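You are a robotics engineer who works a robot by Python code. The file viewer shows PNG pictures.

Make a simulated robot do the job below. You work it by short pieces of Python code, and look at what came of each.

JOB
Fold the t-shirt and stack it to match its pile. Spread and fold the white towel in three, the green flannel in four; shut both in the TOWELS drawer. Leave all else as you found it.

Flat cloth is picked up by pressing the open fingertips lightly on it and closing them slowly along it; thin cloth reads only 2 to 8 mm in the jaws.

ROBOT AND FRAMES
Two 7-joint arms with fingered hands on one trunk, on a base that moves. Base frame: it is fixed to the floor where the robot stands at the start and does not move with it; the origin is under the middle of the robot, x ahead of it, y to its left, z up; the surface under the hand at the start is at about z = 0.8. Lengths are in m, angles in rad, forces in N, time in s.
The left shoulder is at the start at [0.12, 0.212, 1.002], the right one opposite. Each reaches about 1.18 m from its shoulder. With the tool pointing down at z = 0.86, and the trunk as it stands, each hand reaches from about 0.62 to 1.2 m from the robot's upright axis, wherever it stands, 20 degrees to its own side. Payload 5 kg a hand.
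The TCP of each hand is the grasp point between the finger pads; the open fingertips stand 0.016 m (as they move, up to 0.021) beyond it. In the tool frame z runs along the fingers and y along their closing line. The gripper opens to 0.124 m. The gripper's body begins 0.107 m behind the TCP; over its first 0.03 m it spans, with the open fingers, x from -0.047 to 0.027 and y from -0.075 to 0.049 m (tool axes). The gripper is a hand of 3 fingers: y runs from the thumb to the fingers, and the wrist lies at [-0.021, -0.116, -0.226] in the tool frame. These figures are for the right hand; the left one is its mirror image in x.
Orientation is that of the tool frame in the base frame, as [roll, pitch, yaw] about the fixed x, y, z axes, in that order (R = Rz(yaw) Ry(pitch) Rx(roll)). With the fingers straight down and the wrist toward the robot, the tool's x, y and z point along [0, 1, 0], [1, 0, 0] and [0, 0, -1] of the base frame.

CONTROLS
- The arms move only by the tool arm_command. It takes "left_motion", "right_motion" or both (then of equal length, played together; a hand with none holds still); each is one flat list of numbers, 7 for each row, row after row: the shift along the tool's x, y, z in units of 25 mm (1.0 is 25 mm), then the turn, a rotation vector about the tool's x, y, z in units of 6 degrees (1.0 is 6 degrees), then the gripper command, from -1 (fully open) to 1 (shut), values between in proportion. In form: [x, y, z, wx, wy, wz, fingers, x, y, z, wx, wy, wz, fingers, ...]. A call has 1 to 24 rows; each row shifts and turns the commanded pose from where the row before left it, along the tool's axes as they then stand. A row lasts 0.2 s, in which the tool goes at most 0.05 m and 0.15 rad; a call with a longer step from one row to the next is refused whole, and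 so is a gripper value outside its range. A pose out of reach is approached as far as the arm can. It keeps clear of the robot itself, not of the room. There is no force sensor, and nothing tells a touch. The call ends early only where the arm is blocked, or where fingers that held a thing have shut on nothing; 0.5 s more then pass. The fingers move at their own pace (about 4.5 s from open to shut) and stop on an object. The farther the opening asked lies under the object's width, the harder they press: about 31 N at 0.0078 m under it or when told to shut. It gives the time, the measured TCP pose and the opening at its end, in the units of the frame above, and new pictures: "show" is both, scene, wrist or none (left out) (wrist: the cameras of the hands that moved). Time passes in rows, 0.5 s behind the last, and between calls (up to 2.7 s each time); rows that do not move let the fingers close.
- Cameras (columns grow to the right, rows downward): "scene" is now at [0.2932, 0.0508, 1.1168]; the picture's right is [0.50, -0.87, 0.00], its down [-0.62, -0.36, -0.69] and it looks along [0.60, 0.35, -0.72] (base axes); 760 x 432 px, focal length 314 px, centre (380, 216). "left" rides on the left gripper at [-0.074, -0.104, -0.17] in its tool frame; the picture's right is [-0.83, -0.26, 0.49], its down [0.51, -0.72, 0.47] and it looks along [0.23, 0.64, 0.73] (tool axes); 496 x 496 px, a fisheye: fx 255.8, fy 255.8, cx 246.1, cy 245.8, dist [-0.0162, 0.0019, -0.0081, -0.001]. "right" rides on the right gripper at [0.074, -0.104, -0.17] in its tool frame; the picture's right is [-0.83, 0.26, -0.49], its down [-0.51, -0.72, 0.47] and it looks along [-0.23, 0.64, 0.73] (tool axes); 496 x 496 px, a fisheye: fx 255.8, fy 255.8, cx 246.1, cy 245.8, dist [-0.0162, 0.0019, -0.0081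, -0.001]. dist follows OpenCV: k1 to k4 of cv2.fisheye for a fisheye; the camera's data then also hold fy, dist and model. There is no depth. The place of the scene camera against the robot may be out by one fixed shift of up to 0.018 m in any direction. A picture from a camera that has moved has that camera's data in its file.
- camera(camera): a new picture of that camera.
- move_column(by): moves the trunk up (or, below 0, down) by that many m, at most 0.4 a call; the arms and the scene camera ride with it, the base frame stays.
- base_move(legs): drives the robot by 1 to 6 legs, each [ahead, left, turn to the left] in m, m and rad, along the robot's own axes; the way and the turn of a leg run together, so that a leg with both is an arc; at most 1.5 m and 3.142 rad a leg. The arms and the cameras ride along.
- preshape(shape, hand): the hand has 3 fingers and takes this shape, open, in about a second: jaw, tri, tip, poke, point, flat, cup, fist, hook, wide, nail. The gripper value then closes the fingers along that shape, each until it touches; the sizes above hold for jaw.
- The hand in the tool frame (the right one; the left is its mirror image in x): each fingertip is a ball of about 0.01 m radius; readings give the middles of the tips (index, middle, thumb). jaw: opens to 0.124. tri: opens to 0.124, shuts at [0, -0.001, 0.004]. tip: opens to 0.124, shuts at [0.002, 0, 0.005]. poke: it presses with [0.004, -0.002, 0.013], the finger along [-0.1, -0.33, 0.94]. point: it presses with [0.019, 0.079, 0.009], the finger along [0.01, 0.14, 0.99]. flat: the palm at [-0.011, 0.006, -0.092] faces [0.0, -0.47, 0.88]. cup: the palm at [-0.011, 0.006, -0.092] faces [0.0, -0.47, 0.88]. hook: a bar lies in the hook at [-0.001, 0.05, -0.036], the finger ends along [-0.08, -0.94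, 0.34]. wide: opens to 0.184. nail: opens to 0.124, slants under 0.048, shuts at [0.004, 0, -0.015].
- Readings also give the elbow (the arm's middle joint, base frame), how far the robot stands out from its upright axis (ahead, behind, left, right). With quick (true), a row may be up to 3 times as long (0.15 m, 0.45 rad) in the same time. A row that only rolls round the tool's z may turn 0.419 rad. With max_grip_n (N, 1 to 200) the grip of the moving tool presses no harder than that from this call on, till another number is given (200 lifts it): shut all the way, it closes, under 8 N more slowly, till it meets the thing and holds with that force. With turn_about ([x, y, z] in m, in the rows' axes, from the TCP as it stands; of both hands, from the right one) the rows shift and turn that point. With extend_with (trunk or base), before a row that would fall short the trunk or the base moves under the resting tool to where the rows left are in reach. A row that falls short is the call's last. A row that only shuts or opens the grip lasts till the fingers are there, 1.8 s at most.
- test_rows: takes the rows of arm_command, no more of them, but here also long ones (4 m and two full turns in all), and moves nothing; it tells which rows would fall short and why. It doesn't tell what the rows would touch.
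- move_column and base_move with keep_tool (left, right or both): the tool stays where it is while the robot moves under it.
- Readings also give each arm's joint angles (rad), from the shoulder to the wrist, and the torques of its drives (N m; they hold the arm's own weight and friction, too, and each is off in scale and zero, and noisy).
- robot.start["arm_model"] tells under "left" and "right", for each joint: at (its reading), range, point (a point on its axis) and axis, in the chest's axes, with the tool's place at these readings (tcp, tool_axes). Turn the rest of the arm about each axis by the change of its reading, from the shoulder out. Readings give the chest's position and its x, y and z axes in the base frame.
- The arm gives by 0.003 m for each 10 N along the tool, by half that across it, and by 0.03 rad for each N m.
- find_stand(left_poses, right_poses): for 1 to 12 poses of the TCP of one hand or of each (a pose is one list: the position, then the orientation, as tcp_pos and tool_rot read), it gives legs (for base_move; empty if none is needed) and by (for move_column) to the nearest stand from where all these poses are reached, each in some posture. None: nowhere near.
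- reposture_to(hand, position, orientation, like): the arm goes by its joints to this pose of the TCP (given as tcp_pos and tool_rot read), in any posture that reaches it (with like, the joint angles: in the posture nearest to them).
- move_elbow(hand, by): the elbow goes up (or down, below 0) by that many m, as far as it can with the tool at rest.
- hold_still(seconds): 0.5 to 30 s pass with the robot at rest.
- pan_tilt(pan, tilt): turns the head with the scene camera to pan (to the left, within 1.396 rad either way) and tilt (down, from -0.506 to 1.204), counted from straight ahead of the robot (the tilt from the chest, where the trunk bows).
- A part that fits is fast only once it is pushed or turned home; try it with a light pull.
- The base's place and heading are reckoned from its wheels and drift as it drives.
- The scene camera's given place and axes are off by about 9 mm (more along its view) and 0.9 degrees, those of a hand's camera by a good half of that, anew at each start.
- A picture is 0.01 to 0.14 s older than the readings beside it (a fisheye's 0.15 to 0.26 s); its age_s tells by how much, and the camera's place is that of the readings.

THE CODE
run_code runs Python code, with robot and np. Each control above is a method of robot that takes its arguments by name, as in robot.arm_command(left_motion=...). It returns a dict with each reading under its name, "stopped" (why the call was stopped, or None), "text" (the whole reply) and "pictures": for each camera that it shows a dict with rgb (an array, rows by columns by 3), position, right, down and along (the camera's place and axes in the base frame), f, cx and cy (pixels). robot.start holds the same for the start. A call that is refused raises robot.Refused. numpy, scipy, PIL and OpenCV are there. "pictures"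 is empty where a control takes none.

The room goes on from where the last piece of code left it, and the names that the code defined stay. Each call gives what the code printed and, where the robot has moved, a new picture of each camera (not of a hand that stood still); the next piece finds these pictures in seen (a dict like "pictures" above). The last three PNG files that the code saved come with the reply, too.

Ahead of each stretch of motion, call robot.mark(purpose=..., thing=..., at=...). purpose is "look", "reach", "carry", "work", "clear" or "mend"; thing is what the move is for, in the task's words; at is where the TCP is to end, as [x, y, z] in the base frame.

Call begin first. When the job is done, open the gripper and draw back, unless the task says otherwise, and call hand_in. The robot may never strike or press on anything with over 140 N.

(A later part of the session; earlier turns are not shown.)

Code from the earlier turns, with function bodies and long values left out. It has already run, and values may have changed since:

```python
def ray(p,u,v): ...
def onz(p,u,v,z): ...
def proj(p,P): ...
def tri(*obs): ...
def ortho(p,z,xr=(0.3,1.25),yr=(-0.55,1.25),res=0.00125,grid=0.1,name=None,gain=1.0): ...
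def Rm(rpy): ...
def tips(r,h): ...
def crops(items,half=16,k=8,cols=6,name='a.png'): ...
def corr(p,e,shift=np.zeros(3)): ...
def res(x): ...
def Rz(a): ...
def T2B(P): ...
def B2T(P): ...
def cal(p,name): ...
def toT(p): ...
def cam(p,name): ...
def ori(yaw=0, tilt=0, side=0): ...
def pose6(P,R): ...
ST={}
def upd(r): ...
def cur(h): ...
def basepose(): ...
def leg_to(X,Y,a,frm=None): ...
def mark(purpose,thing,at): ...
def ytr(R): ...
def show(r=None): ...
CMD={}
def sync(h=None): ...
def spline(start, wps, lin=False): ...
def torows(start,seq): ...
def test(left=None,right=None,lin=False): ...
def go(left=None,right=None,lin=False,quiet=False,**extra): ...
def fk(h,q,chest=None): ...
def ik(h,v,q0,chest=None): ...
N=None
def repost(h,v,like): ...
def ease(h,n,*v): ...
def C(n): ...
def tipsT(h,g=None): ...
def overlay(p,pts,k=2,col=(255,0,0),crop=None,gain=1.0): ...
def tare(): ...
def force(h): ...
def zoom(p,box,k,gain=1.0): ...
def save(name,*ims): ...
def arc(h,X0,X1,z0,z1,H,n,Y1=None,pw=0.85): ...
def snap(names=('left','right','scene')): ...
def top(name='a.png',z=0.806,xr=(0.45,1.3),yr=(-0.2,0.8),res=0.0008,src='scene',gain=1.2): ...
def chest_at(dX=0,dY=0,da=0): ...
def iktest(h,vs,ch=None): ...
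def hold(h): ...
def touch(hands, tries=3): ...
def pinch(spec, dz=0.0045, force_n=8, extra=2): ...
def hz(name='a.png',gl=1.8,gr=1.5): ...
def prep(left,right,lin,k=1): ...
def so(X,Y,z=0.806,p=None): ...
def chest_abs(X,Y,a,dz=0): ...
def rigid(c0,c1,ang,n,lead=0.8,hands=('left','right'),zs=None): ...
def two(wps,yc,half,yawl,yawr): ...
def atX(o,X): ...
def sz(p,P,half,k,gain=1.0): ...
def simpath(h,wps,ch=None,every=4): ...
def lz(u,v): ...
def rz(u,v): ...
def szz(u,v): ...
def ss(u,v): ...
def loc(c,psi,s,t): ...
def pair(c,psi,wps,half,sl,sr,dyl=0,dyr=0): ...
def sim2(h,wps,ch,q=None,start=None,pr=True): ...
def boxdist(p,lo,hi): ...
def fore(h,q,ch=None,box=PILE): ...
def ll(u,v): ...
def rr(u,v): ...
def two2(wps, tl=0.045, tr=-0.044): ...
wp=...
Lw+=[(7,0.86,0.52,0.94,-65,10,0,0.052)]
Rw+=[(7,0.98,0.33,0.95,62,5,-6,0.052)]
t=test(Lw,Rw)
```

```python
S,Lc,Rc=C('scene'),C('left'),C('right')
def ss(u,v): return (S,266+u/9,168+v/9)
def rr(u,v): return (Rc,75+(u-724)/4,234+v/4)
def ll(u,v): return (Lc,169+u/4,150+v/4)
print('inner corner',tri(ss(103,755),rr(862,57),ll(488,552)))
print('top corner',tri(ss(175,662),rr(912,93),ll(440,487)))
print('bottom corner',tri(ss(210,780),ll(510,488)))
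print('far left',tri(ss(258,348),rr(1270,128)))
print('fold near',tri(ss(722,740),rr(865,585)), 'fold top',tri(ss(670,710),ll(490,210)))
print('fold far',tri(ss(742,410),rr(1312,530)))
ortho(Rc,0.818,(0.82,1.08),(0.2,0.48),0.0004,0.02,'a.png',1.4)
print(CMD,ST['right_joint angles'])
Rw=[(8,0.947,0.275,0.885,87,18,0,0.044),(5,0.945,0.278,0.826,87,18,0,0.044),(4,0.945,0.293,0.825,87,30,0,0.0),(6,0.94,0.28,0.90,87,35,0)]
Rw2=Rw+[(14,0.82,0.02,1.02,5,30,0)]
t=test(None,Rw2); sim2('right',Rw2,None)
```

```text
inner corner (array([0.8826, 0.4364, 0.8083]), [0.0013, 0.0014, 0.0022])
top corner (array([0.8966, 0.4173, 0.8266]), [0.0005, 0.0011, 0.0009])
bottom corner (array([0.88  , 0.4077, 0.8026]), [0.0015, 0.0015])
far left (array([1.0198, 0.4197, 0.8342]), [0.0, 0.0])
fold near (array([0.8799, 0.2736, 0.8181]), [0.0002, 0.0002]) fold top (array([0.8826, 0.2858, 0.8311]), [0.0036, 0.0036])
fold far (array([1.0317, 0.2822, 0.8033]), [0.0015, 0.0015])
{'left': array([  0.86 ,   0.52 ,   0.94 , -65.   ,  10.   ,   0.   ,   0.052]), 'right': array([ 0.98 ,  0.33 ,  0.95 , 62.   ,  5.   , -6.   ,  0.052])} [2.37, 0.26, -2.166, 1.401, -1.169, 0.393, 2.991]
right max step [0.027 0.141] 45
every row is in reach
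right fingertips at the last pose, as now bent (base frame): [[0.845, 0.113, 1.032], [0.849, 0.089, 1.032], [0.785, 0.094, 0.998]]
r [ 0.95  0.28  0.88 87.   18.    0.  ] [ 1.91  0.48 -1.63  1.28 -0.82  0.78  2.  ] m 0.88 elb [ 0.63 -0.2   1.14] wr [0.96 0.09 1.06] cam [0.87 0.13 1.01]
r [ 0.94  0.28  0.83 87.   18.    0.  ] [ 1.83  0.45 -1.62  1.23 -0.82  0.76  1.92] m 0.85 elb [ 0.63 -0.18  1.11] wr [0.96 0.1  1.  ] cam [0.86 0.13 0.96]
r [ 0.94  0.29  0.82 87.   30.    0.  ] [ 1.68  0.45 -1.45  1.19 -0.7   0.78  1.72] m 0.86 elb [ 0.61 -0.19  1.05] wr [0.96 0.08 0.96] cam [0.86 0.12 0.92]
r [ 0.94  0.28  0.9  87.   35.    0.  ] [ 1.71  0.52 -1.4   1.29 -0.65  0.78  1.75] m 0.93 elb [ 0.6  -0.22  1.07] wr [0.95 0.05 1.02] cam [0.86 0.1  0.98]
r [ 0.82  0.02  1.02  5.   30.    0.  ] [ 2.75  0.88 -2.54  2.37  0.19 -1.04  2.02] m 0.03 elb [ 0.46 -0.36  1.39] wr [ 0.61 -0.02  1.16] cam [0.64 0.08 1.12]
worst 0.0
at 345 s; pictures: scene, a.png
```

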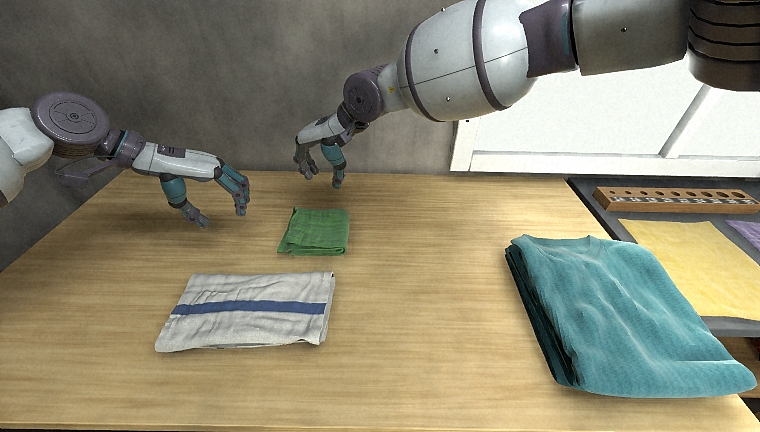

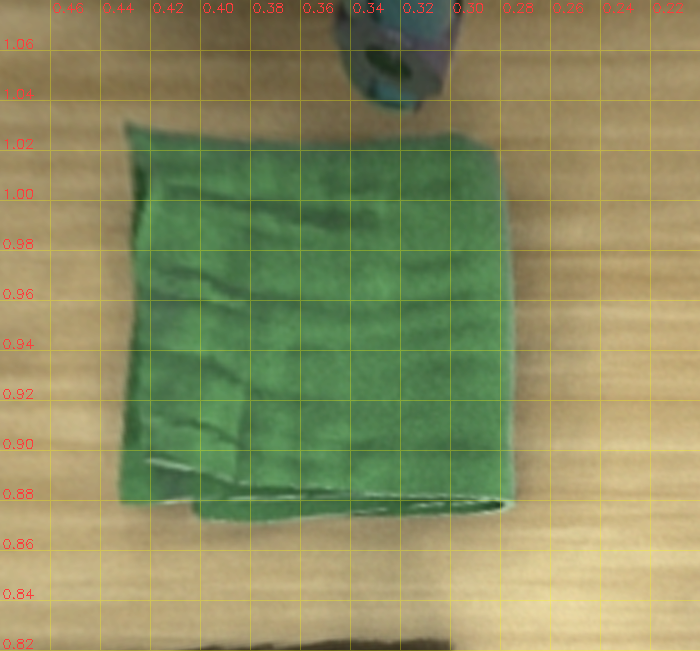

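```python
mark('reach','the folded green flannel',[0.945,0.286,0.826])
Rw=[(8,0.947,0.281,0.885,87,20,0,0.044),(5,0.945,0.286,0.8265,89,22,0,0.044)]
Lw=ease('left',13,0.83,0.52,1.0,-15,25,0,0.052)
t=test(Lw,Rw); assert 'short' not in t
r=go(Lw,Rw)
snap(); save('a.png',sz(C('right'),[0.945,0.30,0.82],100,5,1.5))
save('b.png',sz(C('scene'),[0.95,0.31,0.84],45,11,1.1)); print(tipsT('right'))
```

```text
left max step [0.006 0.087] 13
right max step [0.013 0.098] 13
every row is in reach
left fingertips at the last pose, as now bent (base frame): [[0.808, 0.584, 1.01], [0.812, 0.609, 1.01], [0.746, 0.603, 0.981]]
right fingertips at the last pose, as now bent (base frame): [[0.903, 0.41, 0.834], [0.926, 0.411, 0.834], [0.916, 0.344, 0.808]]
left [0.8295 0.5207 0.9999] err [-0.5  0.7 -0.1] [-15.1  24.9  -0.1] gap 0.0496 q [1.606, 1.407, -1.216, 2.204, 0.654, -0.674, 0.939] tq [22.5, 11.67, 15.76, 1.62, -0.79, 1.31, 0.24]
right [0.9447 0.2857 0.8274] err [-0.3 -0.3  0.9] [89.  21.6  0. ] gap 0.0433 q [1.78, 0.438, -1.555, 1.187, -0.782, 0.808, 1.84] tq [44.1, 1.55, 16.05, 2.99, 1.06, -0.39, 0.25]
box (148, 191, 348, 391) k 5
box (288, 178, 378, 268) k 11
[[0.9374 0.3178 0.8343]
 [0.9615 0.3166 0.8346]
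 [0.9444 0.2581 0.8119]]
at 349 s; pictures: scene, right, left, a.png, b.png
```

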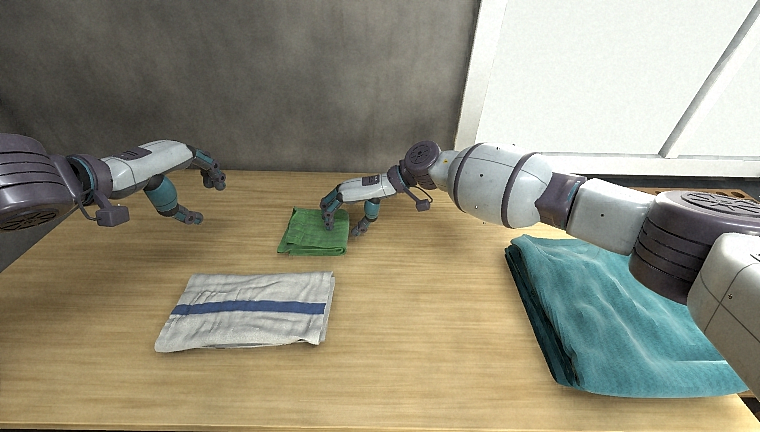

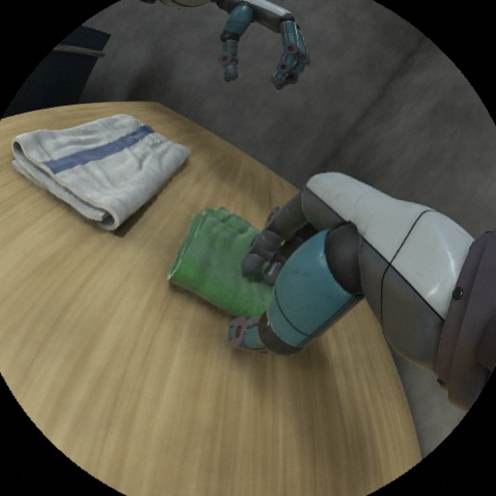

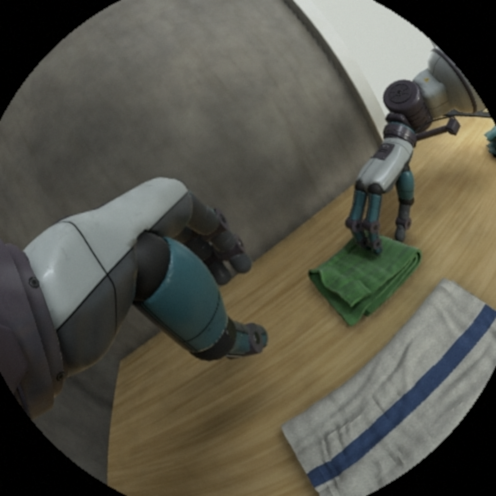

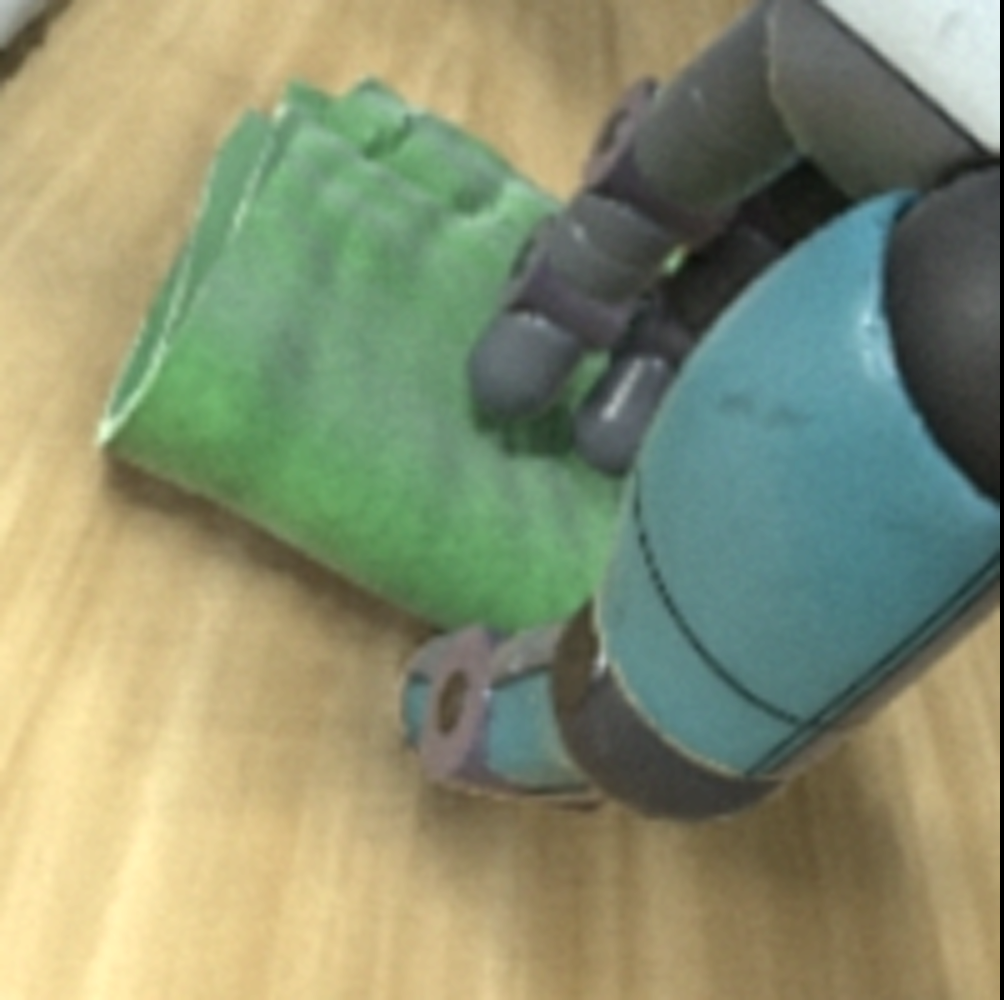

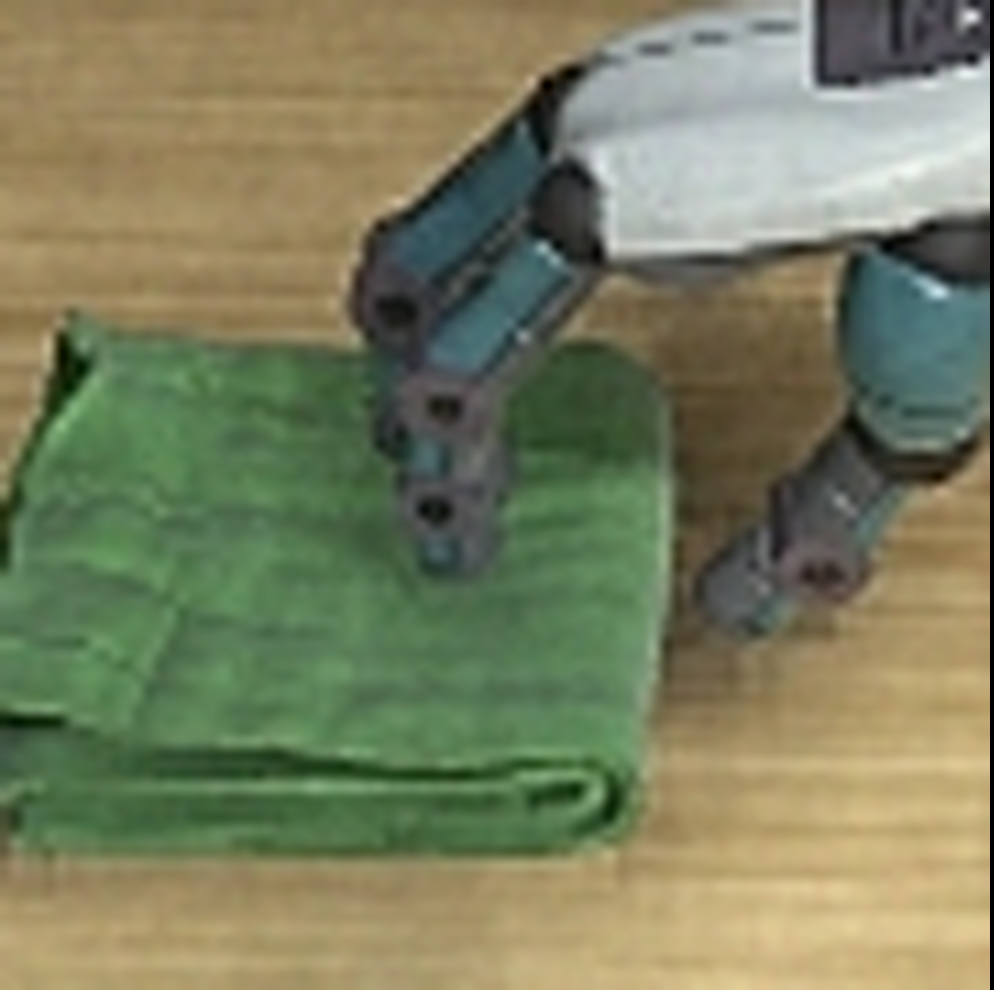

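```python
mark('carry','the folded green flannel',[0.945,0.31,0.87])
r=go(None,[(2,0.945,0.287,0.824,N,17,0,0.042),(8,0.945,0.304,0.8225,N,28,0,0.0),(2,)],lin=True,max_grip_n=12)
print(ST['right_fingertips'])
r=go(None,[(2,N,N,0.829,N,33),(5,0.945,0.308,0.885,N,48)])
snap(); save('a.png',sz(C('right'),[0.945,0.33,0.86],110,4.5,1.5),sz(C('left'),[0.945,0.33,0.86],55,9,1.6))
save('b.png',sz(C('scene'),[0.95,0.33,0.86],45,11,1.1))
```

```text
right [0.9451 0.3044 0.8224] err [ 0.1  0.4 -0.1] [89.  28.   0.2] gap 0.0163 q [1.703, 0.417, -1.47, 1.148, -0.717, 0.815, 1.737] tq [45.38, 1.4, 16.25, 4.06, 1.36, -0.07, 0.15]
[[0.0094, 0.0153, 0.0042], [-0.016, 0.0158, 0.0042], [0.0007, -0.0128, 0.0022]]
right [0.9455 0.3087 0.8841] err [ 0.5  0.7 -0.9] [89.  47.7  0. ] gap 0.0114 q [1.559, 0.429, -1.223, 1.147, -0.517, 0.897, 1.527] tq [45.27, 3.31, 17.14, 6.87, 2.11, 0.24, 0.27]
box (123, 200, 343, 420) k 4.5
box (314, 186, 424, 296) k 9
box (279, 172, 369, 262) k 11
at 354 s; pictures: scene, right, a.png, b.png
```

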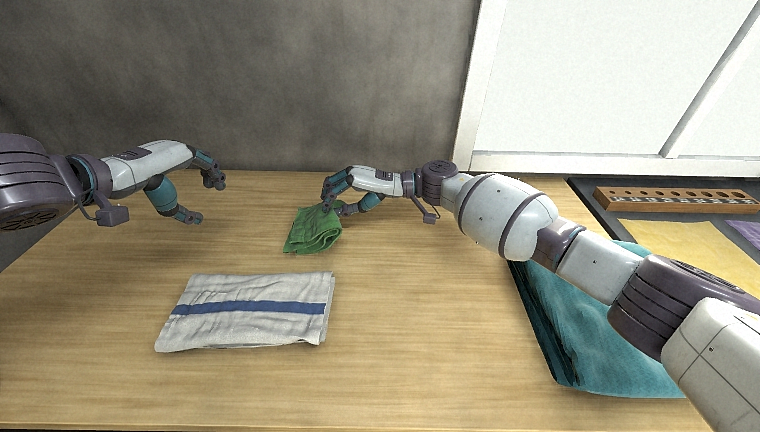

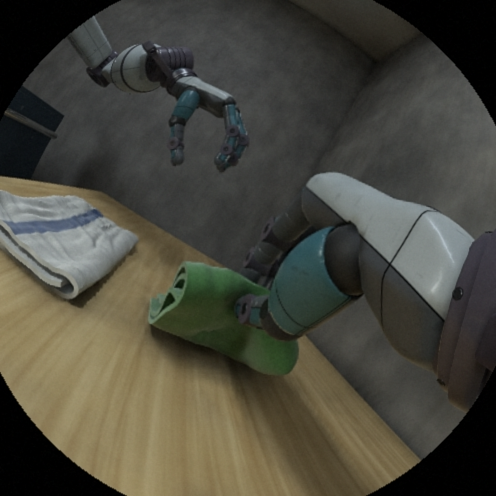

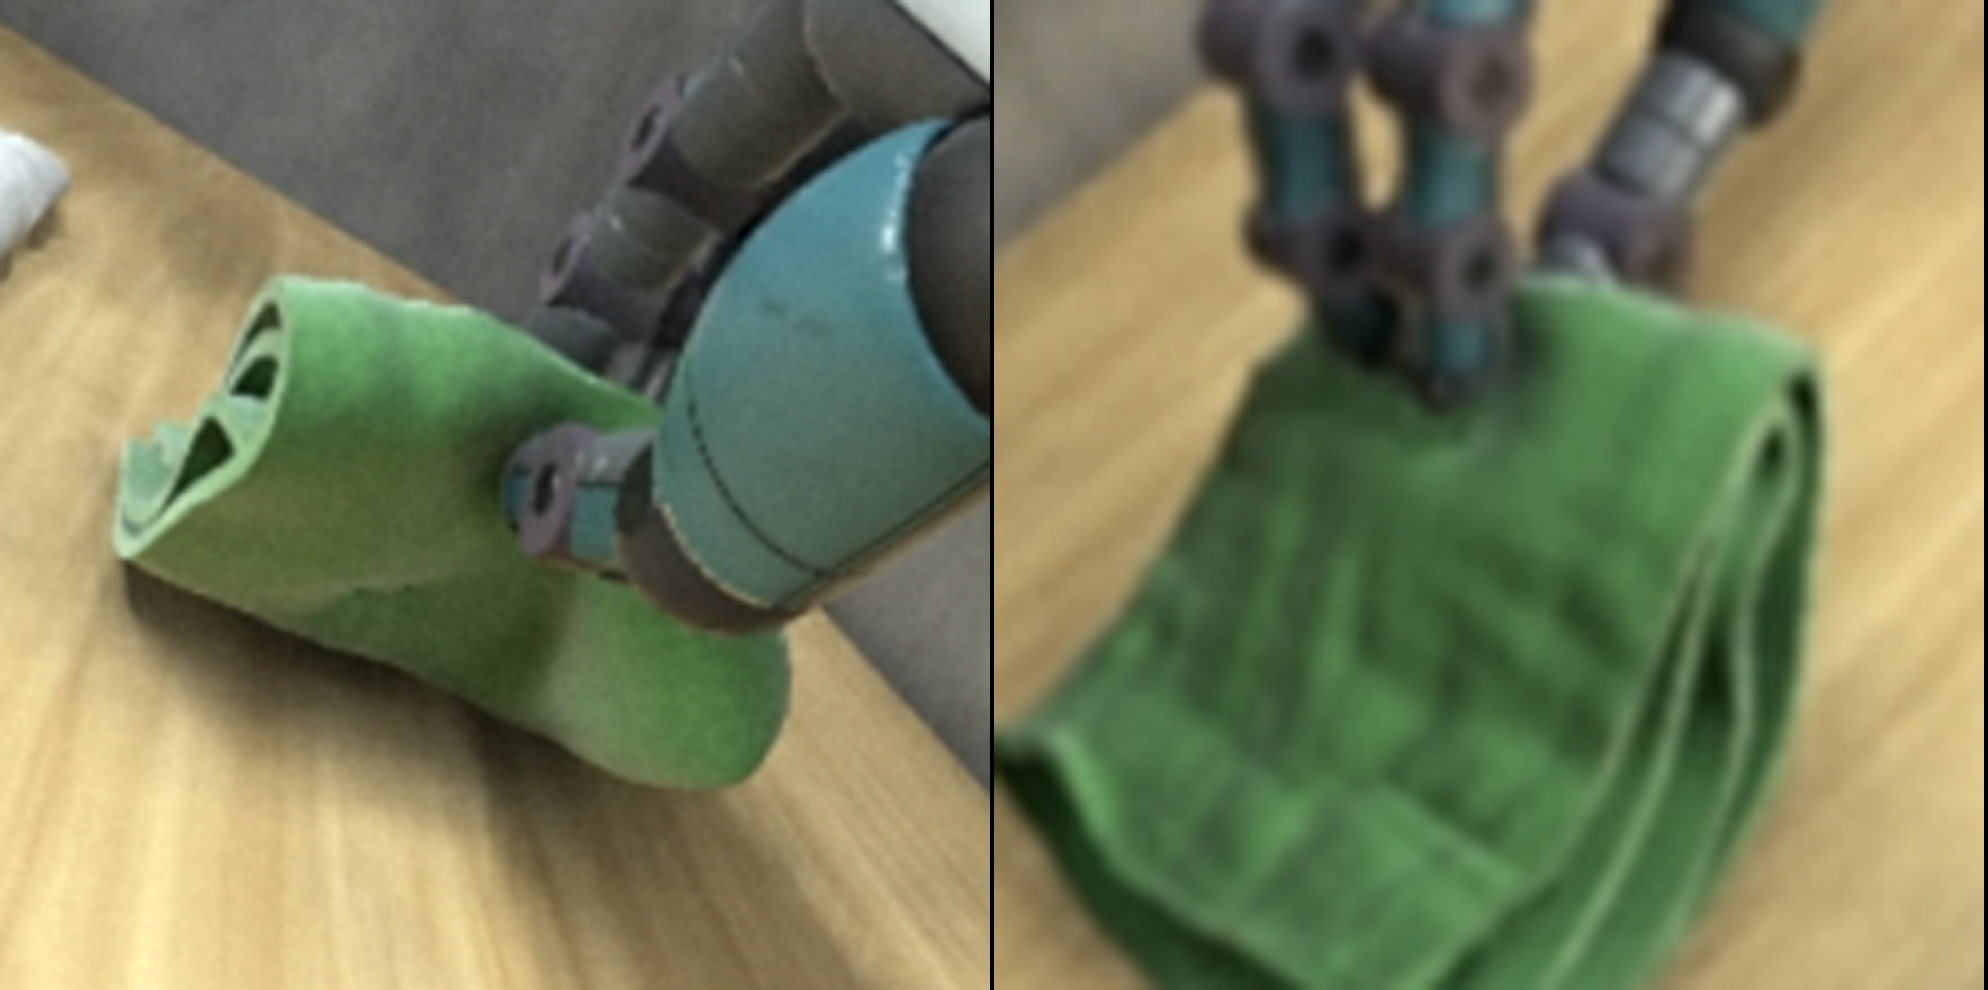

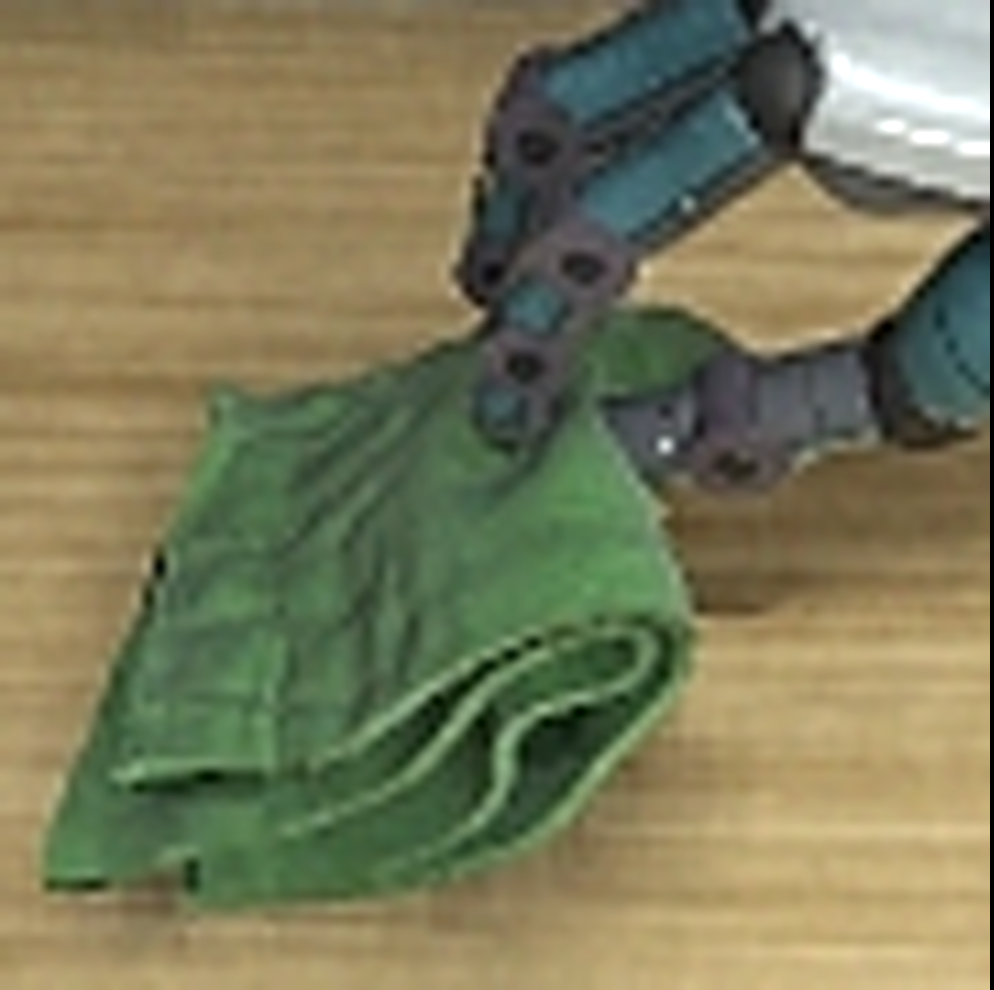

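```python
mark('carry','the folded green flannel',[0.86,0.06,1.03])
Rw=[(6,0.94,0.30,0.985,80,38,0),(7,0.92,0.18,1.02,45,30,0),(7,0.88,0.04,1.03,12,28,0)]
t=test(None,Rw); assert 'short' not in t
r=go(None,Rw)
snap(); save('a.png',sz(C('right'),CMD['right'][:3]-[0,0,0.06],120,4,1.5),sz(C('scene'),CMD['right'][:3]-[0,0,0.06],60,8,1.1))
r=upd(robot.pan_tilt(pan=-1.39,tilt=0.85))
ortho(C('scene') if snap() or True else None,0.0,(-1.2,0.8),(-1.4,0.6),0.0025,0.2,'b.png',1.5)
```

```text
right max step [0.023 0.105] 20
every row is in reach
right fingertips at the last pose, as now bent (base frame): [[0.884, 0.137, 1.032], [0.89, 0.114, 1.033], [0.863, 0.123, 1.022]]
right [0.8796 0.0403 1.0293] err [-0.4  0.3 -0.7] [11.7 28.1  0.3] gap 0.0088 q [2.751, 0.82, -2.512, 2.196, 0.229, -0.792, 1.967] tq [33.06, -10.33, 16.57, -3.58, -0.95, -0.58, 0.25]
box (98, 218, 338, 458) k 4
box (398, 139, 518, 259) k 8
at 361 s; pictures: scene, right, a.png, b.png
```

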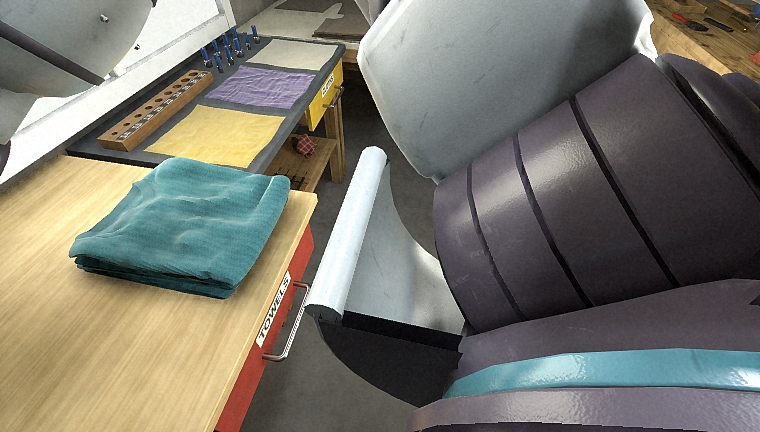

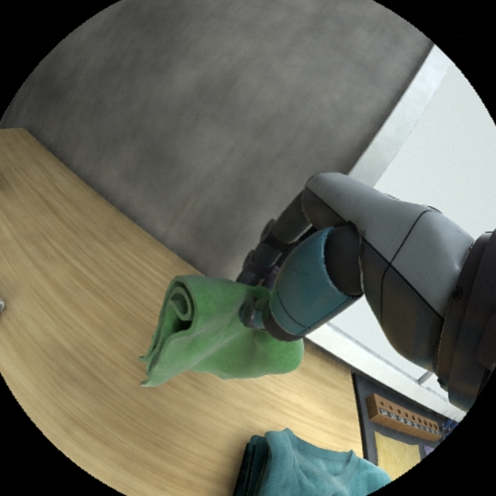

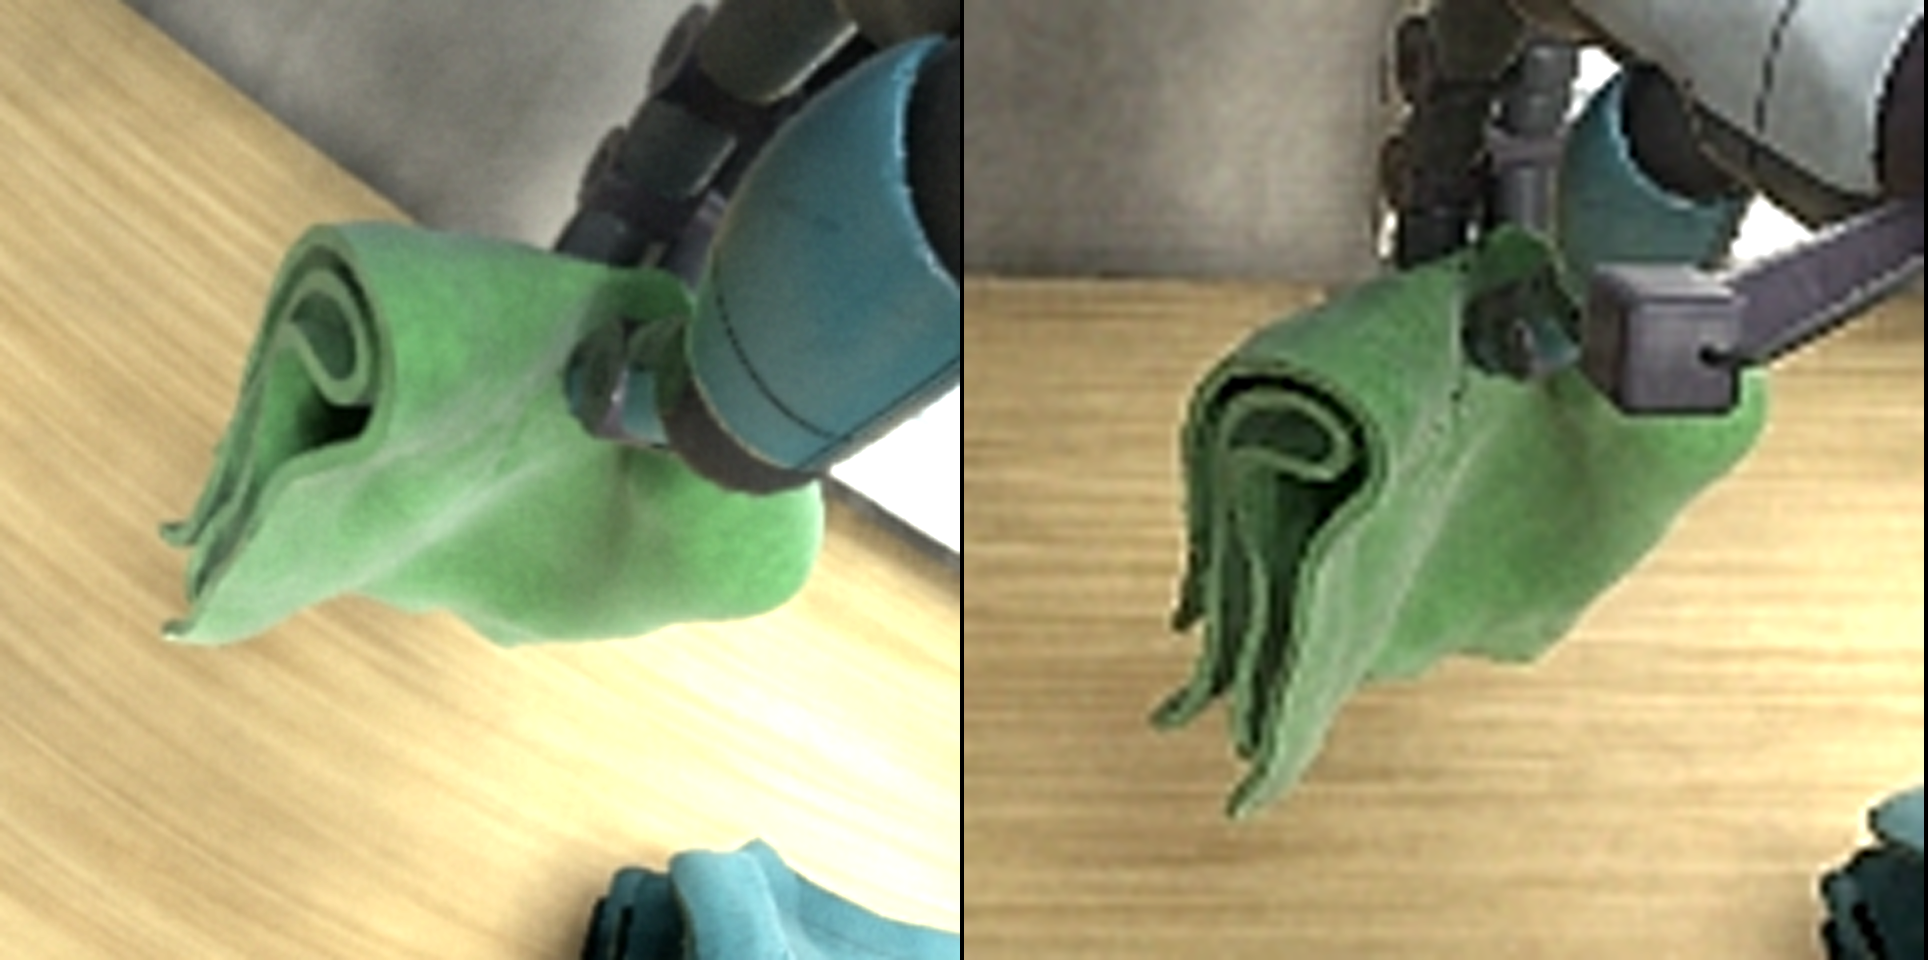

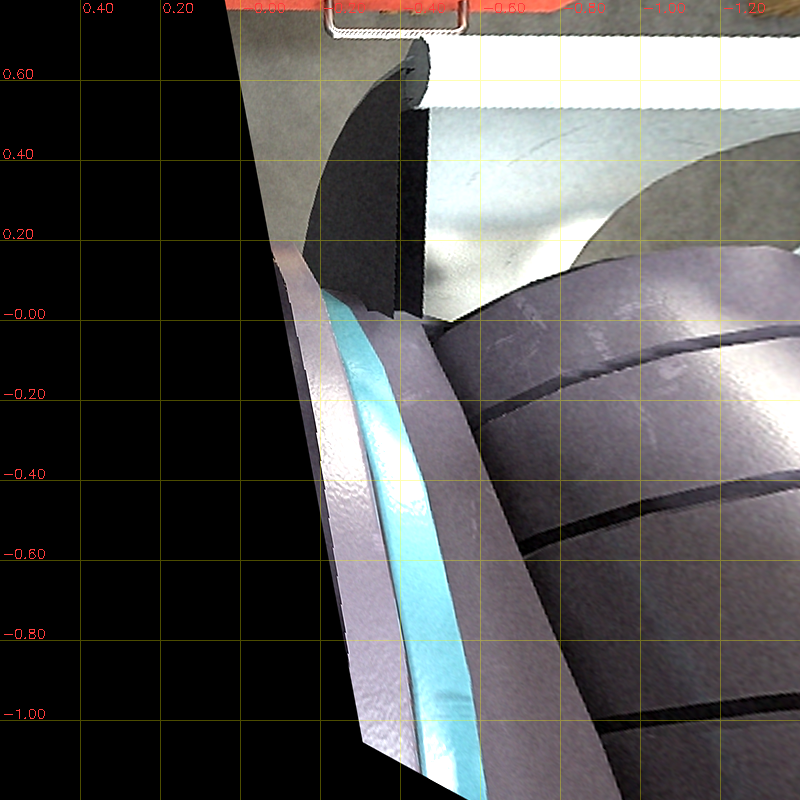

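```python
mark('carry','the folded green flannel',[0.43,-0.36,1.03])
r=upd(robot.pan_tilt(pan=0.0,tilt=0.7))
r=upd(robot.base_move(legs=[[-0.39,-0.08,0.0],[-0.06,-0.31,0.0]])); sync(); print(r['stopped'],basepose(),CMD,ST['right_finger_gap'])
snap(); save('a.png',sz(C('scene'),[0.53,-0.13,0.70],110,5,1.2))
```

```text
None [-0.3304 -0.1955 -0.004 ] {'left': array([  0.3771,   0.1252,   0.9993, -15.0875,  25.1295,  -0.0633,   0.052 ]), 'right': array([ 0.427 , -0.3554,  1.0294, 12.0438, 27.8797,  0.    ,  0.    ])} 0.0088
box (243, 143, 463, 363) k 5
at 369 s; pictures: scene, right, left, a.png
```

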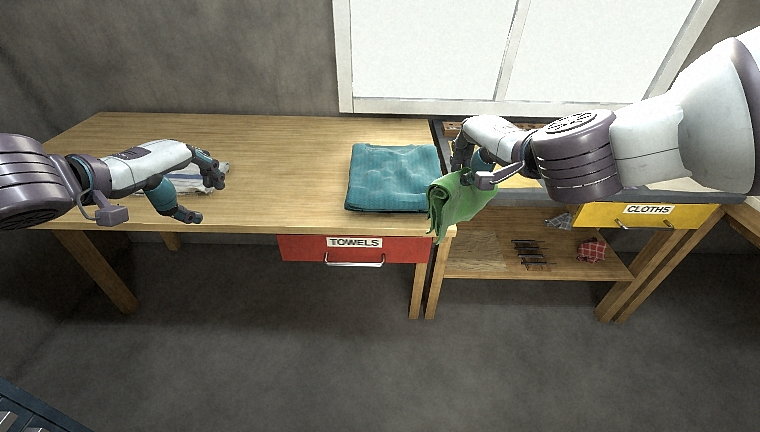

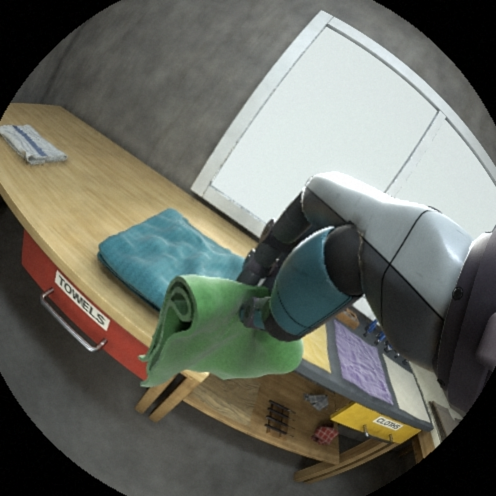

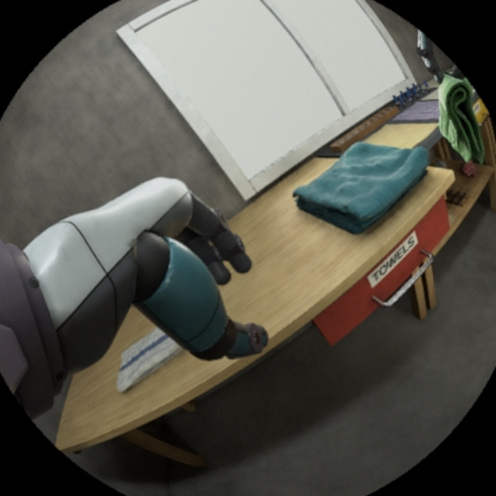

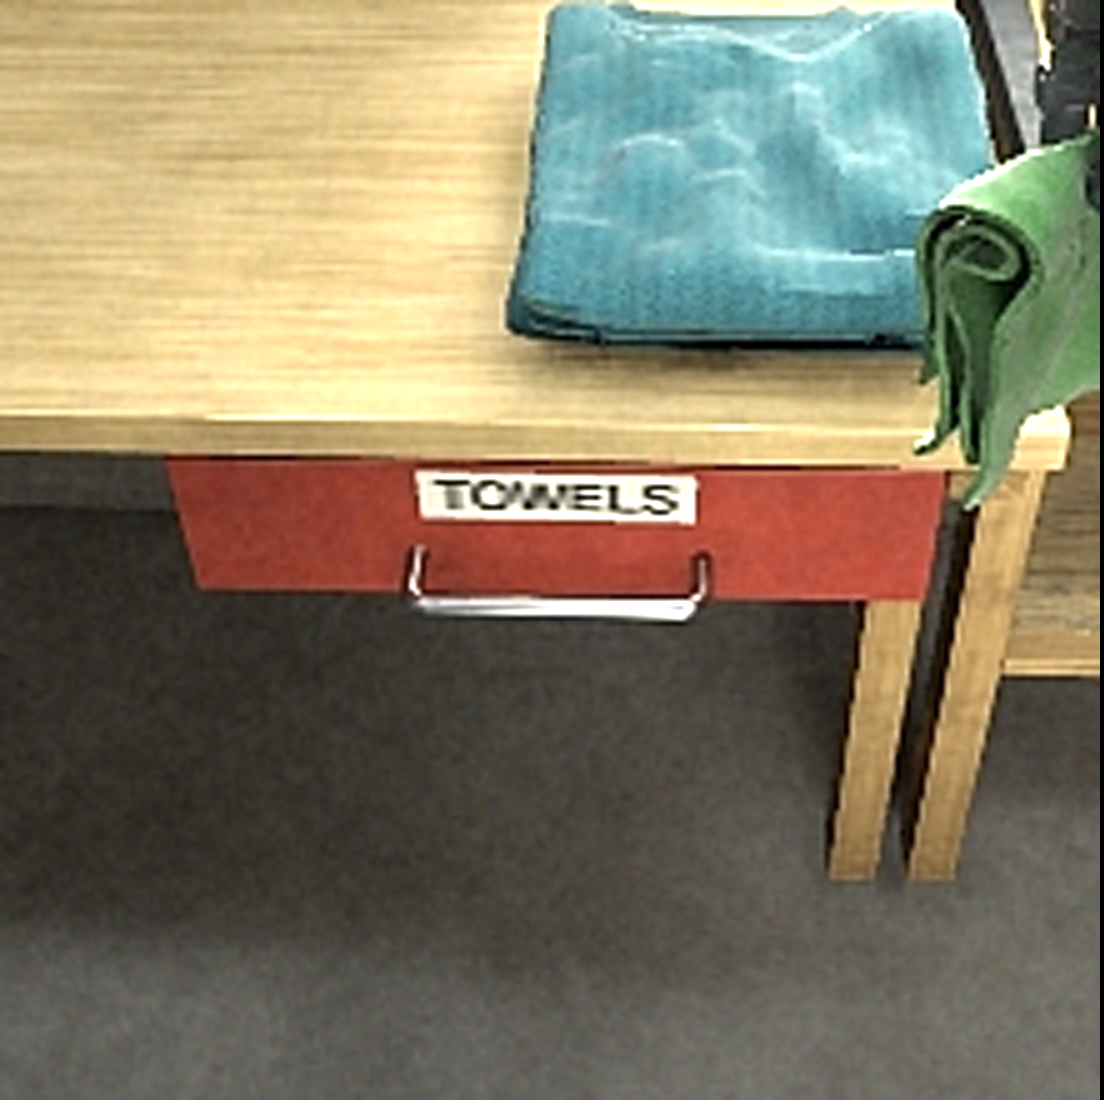

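```python
S,Lc,Rc=C('scene'),C('left'),C('right')
save('a.png',zoom(Lc,(300,180,470,360),5,1.6),zoom(Rc,(10,220,160,400),5,1.5))
```

```text
at 369 s; pictures: a.png
```

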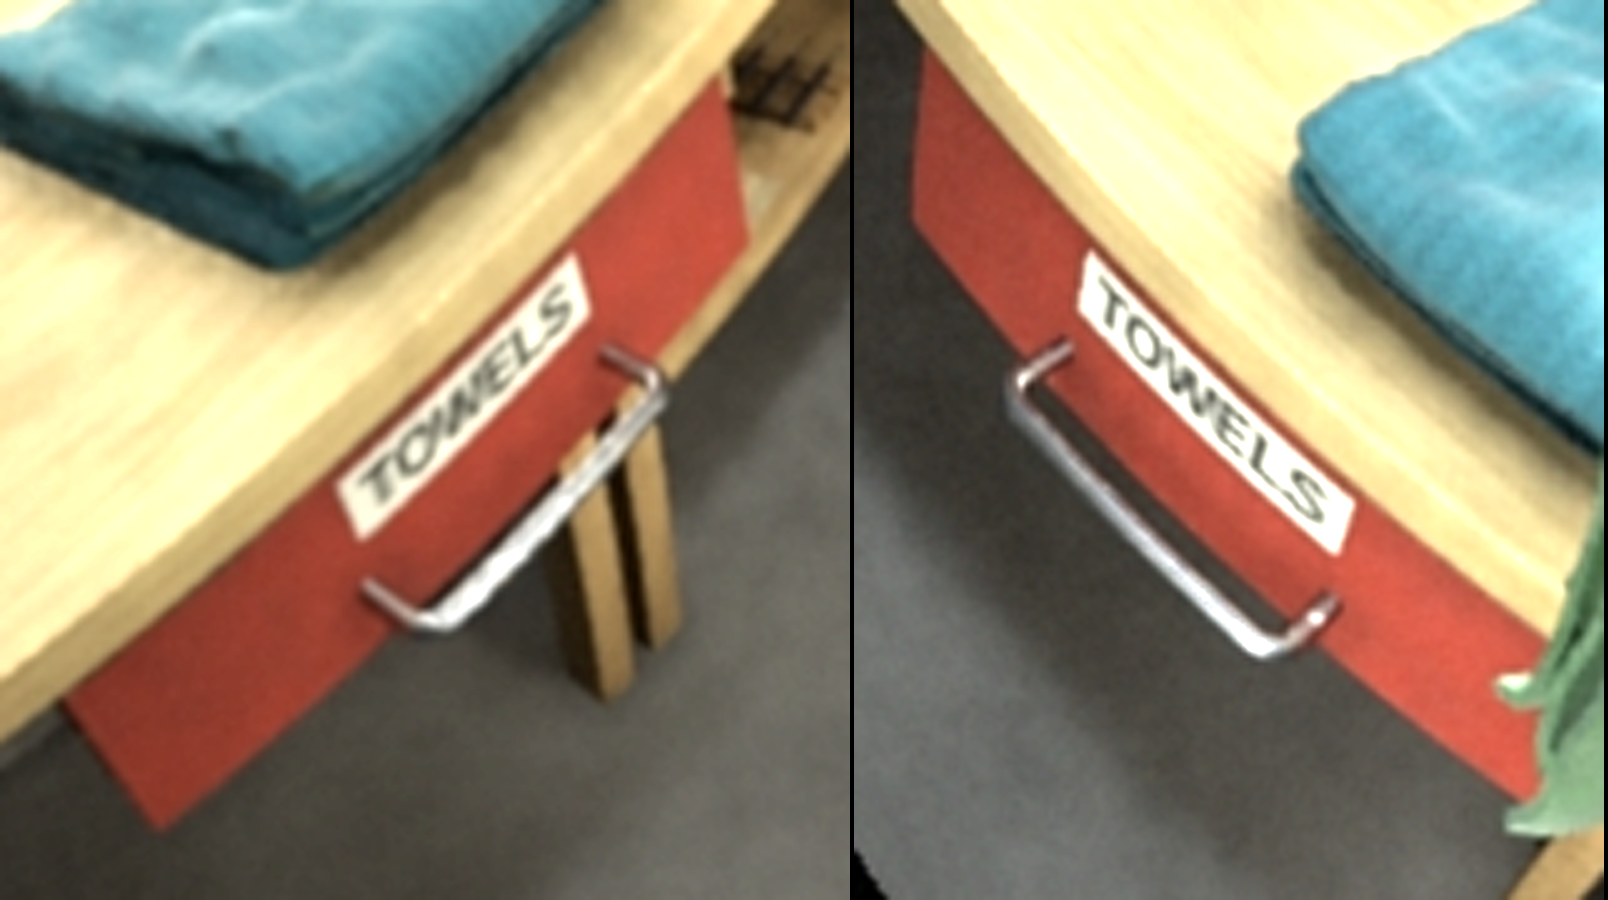

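```python
def ss(u,v): return (S,243+u/5,143+v/5)
def ll(u,v): return (Lc,300+u/5,180+v/5)
def rr(u,v): return (Rc,10+(u-854)/5,220+v/5)
for n_,a,b,c_ in [('barL',(425,607),(438,620),(1016,405)),('barR',(688,610),(657,400),(1262,645)),('footL',(421,549),(368,583),(1070,346)),('footR',(704,556),(606,351),(1332,600)),('labBL',(421,518),(358,542),(1079,307)),('labBR',(695,524),(592,311),(1338,555)),('frontBL',(198,587),(162,833),(913,218))]:
    print(n_,tri(ss(*a),ll(*b),rr(*c_)), tri(ll(*b),rr(*c_))[0])
print('frontBR',tri(ss(922,600),ll(750,241)))
print('table corner',tri(ss(1068,420),(Lc,454,171)))
Lw=[(10,0.40,-0.06,0.80,-8,48,0,0.04),(7,0.46,-0.125,0.70,0,60,0,0.036),(3,0.50,-0.125,0.685),(12,0.20,-0.125,0.685)]
t=test(Lw,None); sim2('left',Lw,None)
```

```text
barL (array([ 0.4983, -0.0611,  0.6865]), [0.0011, 0.0039, 0.0029]) [ 0.4984 -0.0611  0.6873]
barR (array([ 0.4973, -0.2071,  0.6853]), [0.0007, 0.0005, 0.0011]) [ 0.4973 -0.2074  0.6848]
footL (array([ 0.5377, -0.0543,  0.691 ]), [0.001, 0.0028, 0.0019]) [ 0.5378 -0.0543  0.6916]
footR (array([ 0.5345, -0.2159,  0.6903]), [0.0001, 0.0014, 0.0013]) [ 0.5345 -0.2159  0.6904]
labBL (array([ 0.537 , -0.0567,  0.7173]), [0.0013, 0.0023, 0.001]) [ 0.5372 -0.0567  0.7181]
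labBR (array([ 0.5334, -0.2113,  0.7187]), [0.0017, 0.0015, 0.0009]) [ 0.5339 -0.212   0.719 ]
frontBL (array([0.5398, 0.0791, 0.653 ]), [0.0004, 0.001, 0.001]) [0.5398 0.0789 0.653 ]
frontBR (array([ 0.534 , -0.3446,  0.6568]), [0.0009, 0.0009])
table corner (array([ 0.5281, -0.4041,  0.7968]), [0.0049, 0.0049])
left max step [0.047 0.042] 36
every row is in reach
left fingertips at the last pose, as now bent (base frame): [[0.233, -0.112, 0.713], [0.23, -0.087, 0.713], [0.196, -0.106, 0.652]]
l [ 0.4  -0.06  0.8  -8.   48.    0.  ] [ 1.1   0.89 -1.24  2.04 -0.72 -0.96  1.69] m 0.47 elb [-0.06  0.37  0.95] wr [ 0.16 -0.    0.86] cam [ 0.2  -0.11  0.84]
l [ 0.46 -0.12  0.7   0.   60.    0.  ] [ 1.04  0.56 -1.28  1.6  -1.16 -1.1   1.95] m 0.91 elb [-0.03  0.24  0.86] wr [ 0.21 -0.1   0.71] cam [ 0.26 -0.2   0.69]
l [ 0.5  -0.12  0.68  0.   60.    0.  ] [ 1.08  0.51 -1.28  1.47 -1.17 -1.05  2.01] m 0.91 elb [-0.01  0.22  0.86] wr [ 0.25 -0.1   0.7 ] cam [ 0.3  -0.2   0.68]
l [ 0.2  -0.12  0.68  0.   60.    0.  ] [ 0.74  0.7  -1.41  1.97 -1.4  -1.39  1.85] m 0.55 elb [-0.16  0.3   0.84] wr [-0.05 -0.1   0.7 ] cam [ 0.   -0.2   0.68]
worst 0.0
at 370 s; pictures: scene
```

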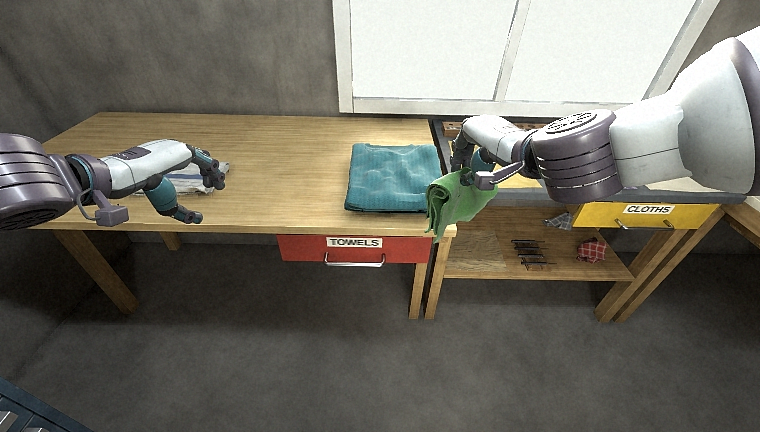

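```python
mark('reach','handle of the TOWELS drawer',[0.5,-0.132,0.686])
Lw=[(11,0.40,-0.07,0.81,-6,46,0,0.04),(6,0.465,-0.131,0.715,-1,53,0,0.036),(5,0.499,-0.132,0.686,-1,53,0,0.036)]
t=test(Lw,None); assert 'short' not in t
r=go(Lw,None)
snap(); save('a.png',sz(C('left'),[0.5,-0.132,0.687],90,5,1.7),sz(C('scene'),[0.5,-0.132,0.687],45,10,1.2)); print(tipsT('left'))
```

```text
left max step [0.029 0.043] 22
every row is in reach
left fingertips at the last pose, as now bent (base frame): [[0.534, -0.09, 0.711], [0.532, -0.065, 0.711], [0.49, -0.085, 0.655]]
left [ 0.4965 -0.1327  0.6871] err [-2.5 -0.7  1.1] [-1.2 53.3  0.2] gap 0.0348 q [1.126, 0.538, -1.311, 1.539, -0.981, -1.021, 1.899] tq [33.82, 4.01, 11.98, 8.5, -1.14, -0.46, 0.32]
box (151, 208, 331, 388) k 5
box (309, 219, 399, 309) k 10
[[ 0.5165 -0.1422  0.7063]
 [ 0.5151 -0.1181  0.7063]
 [ 0.483  -0.1335  0.6615]]
at 376 s; pictures: scene, left, a.png
```

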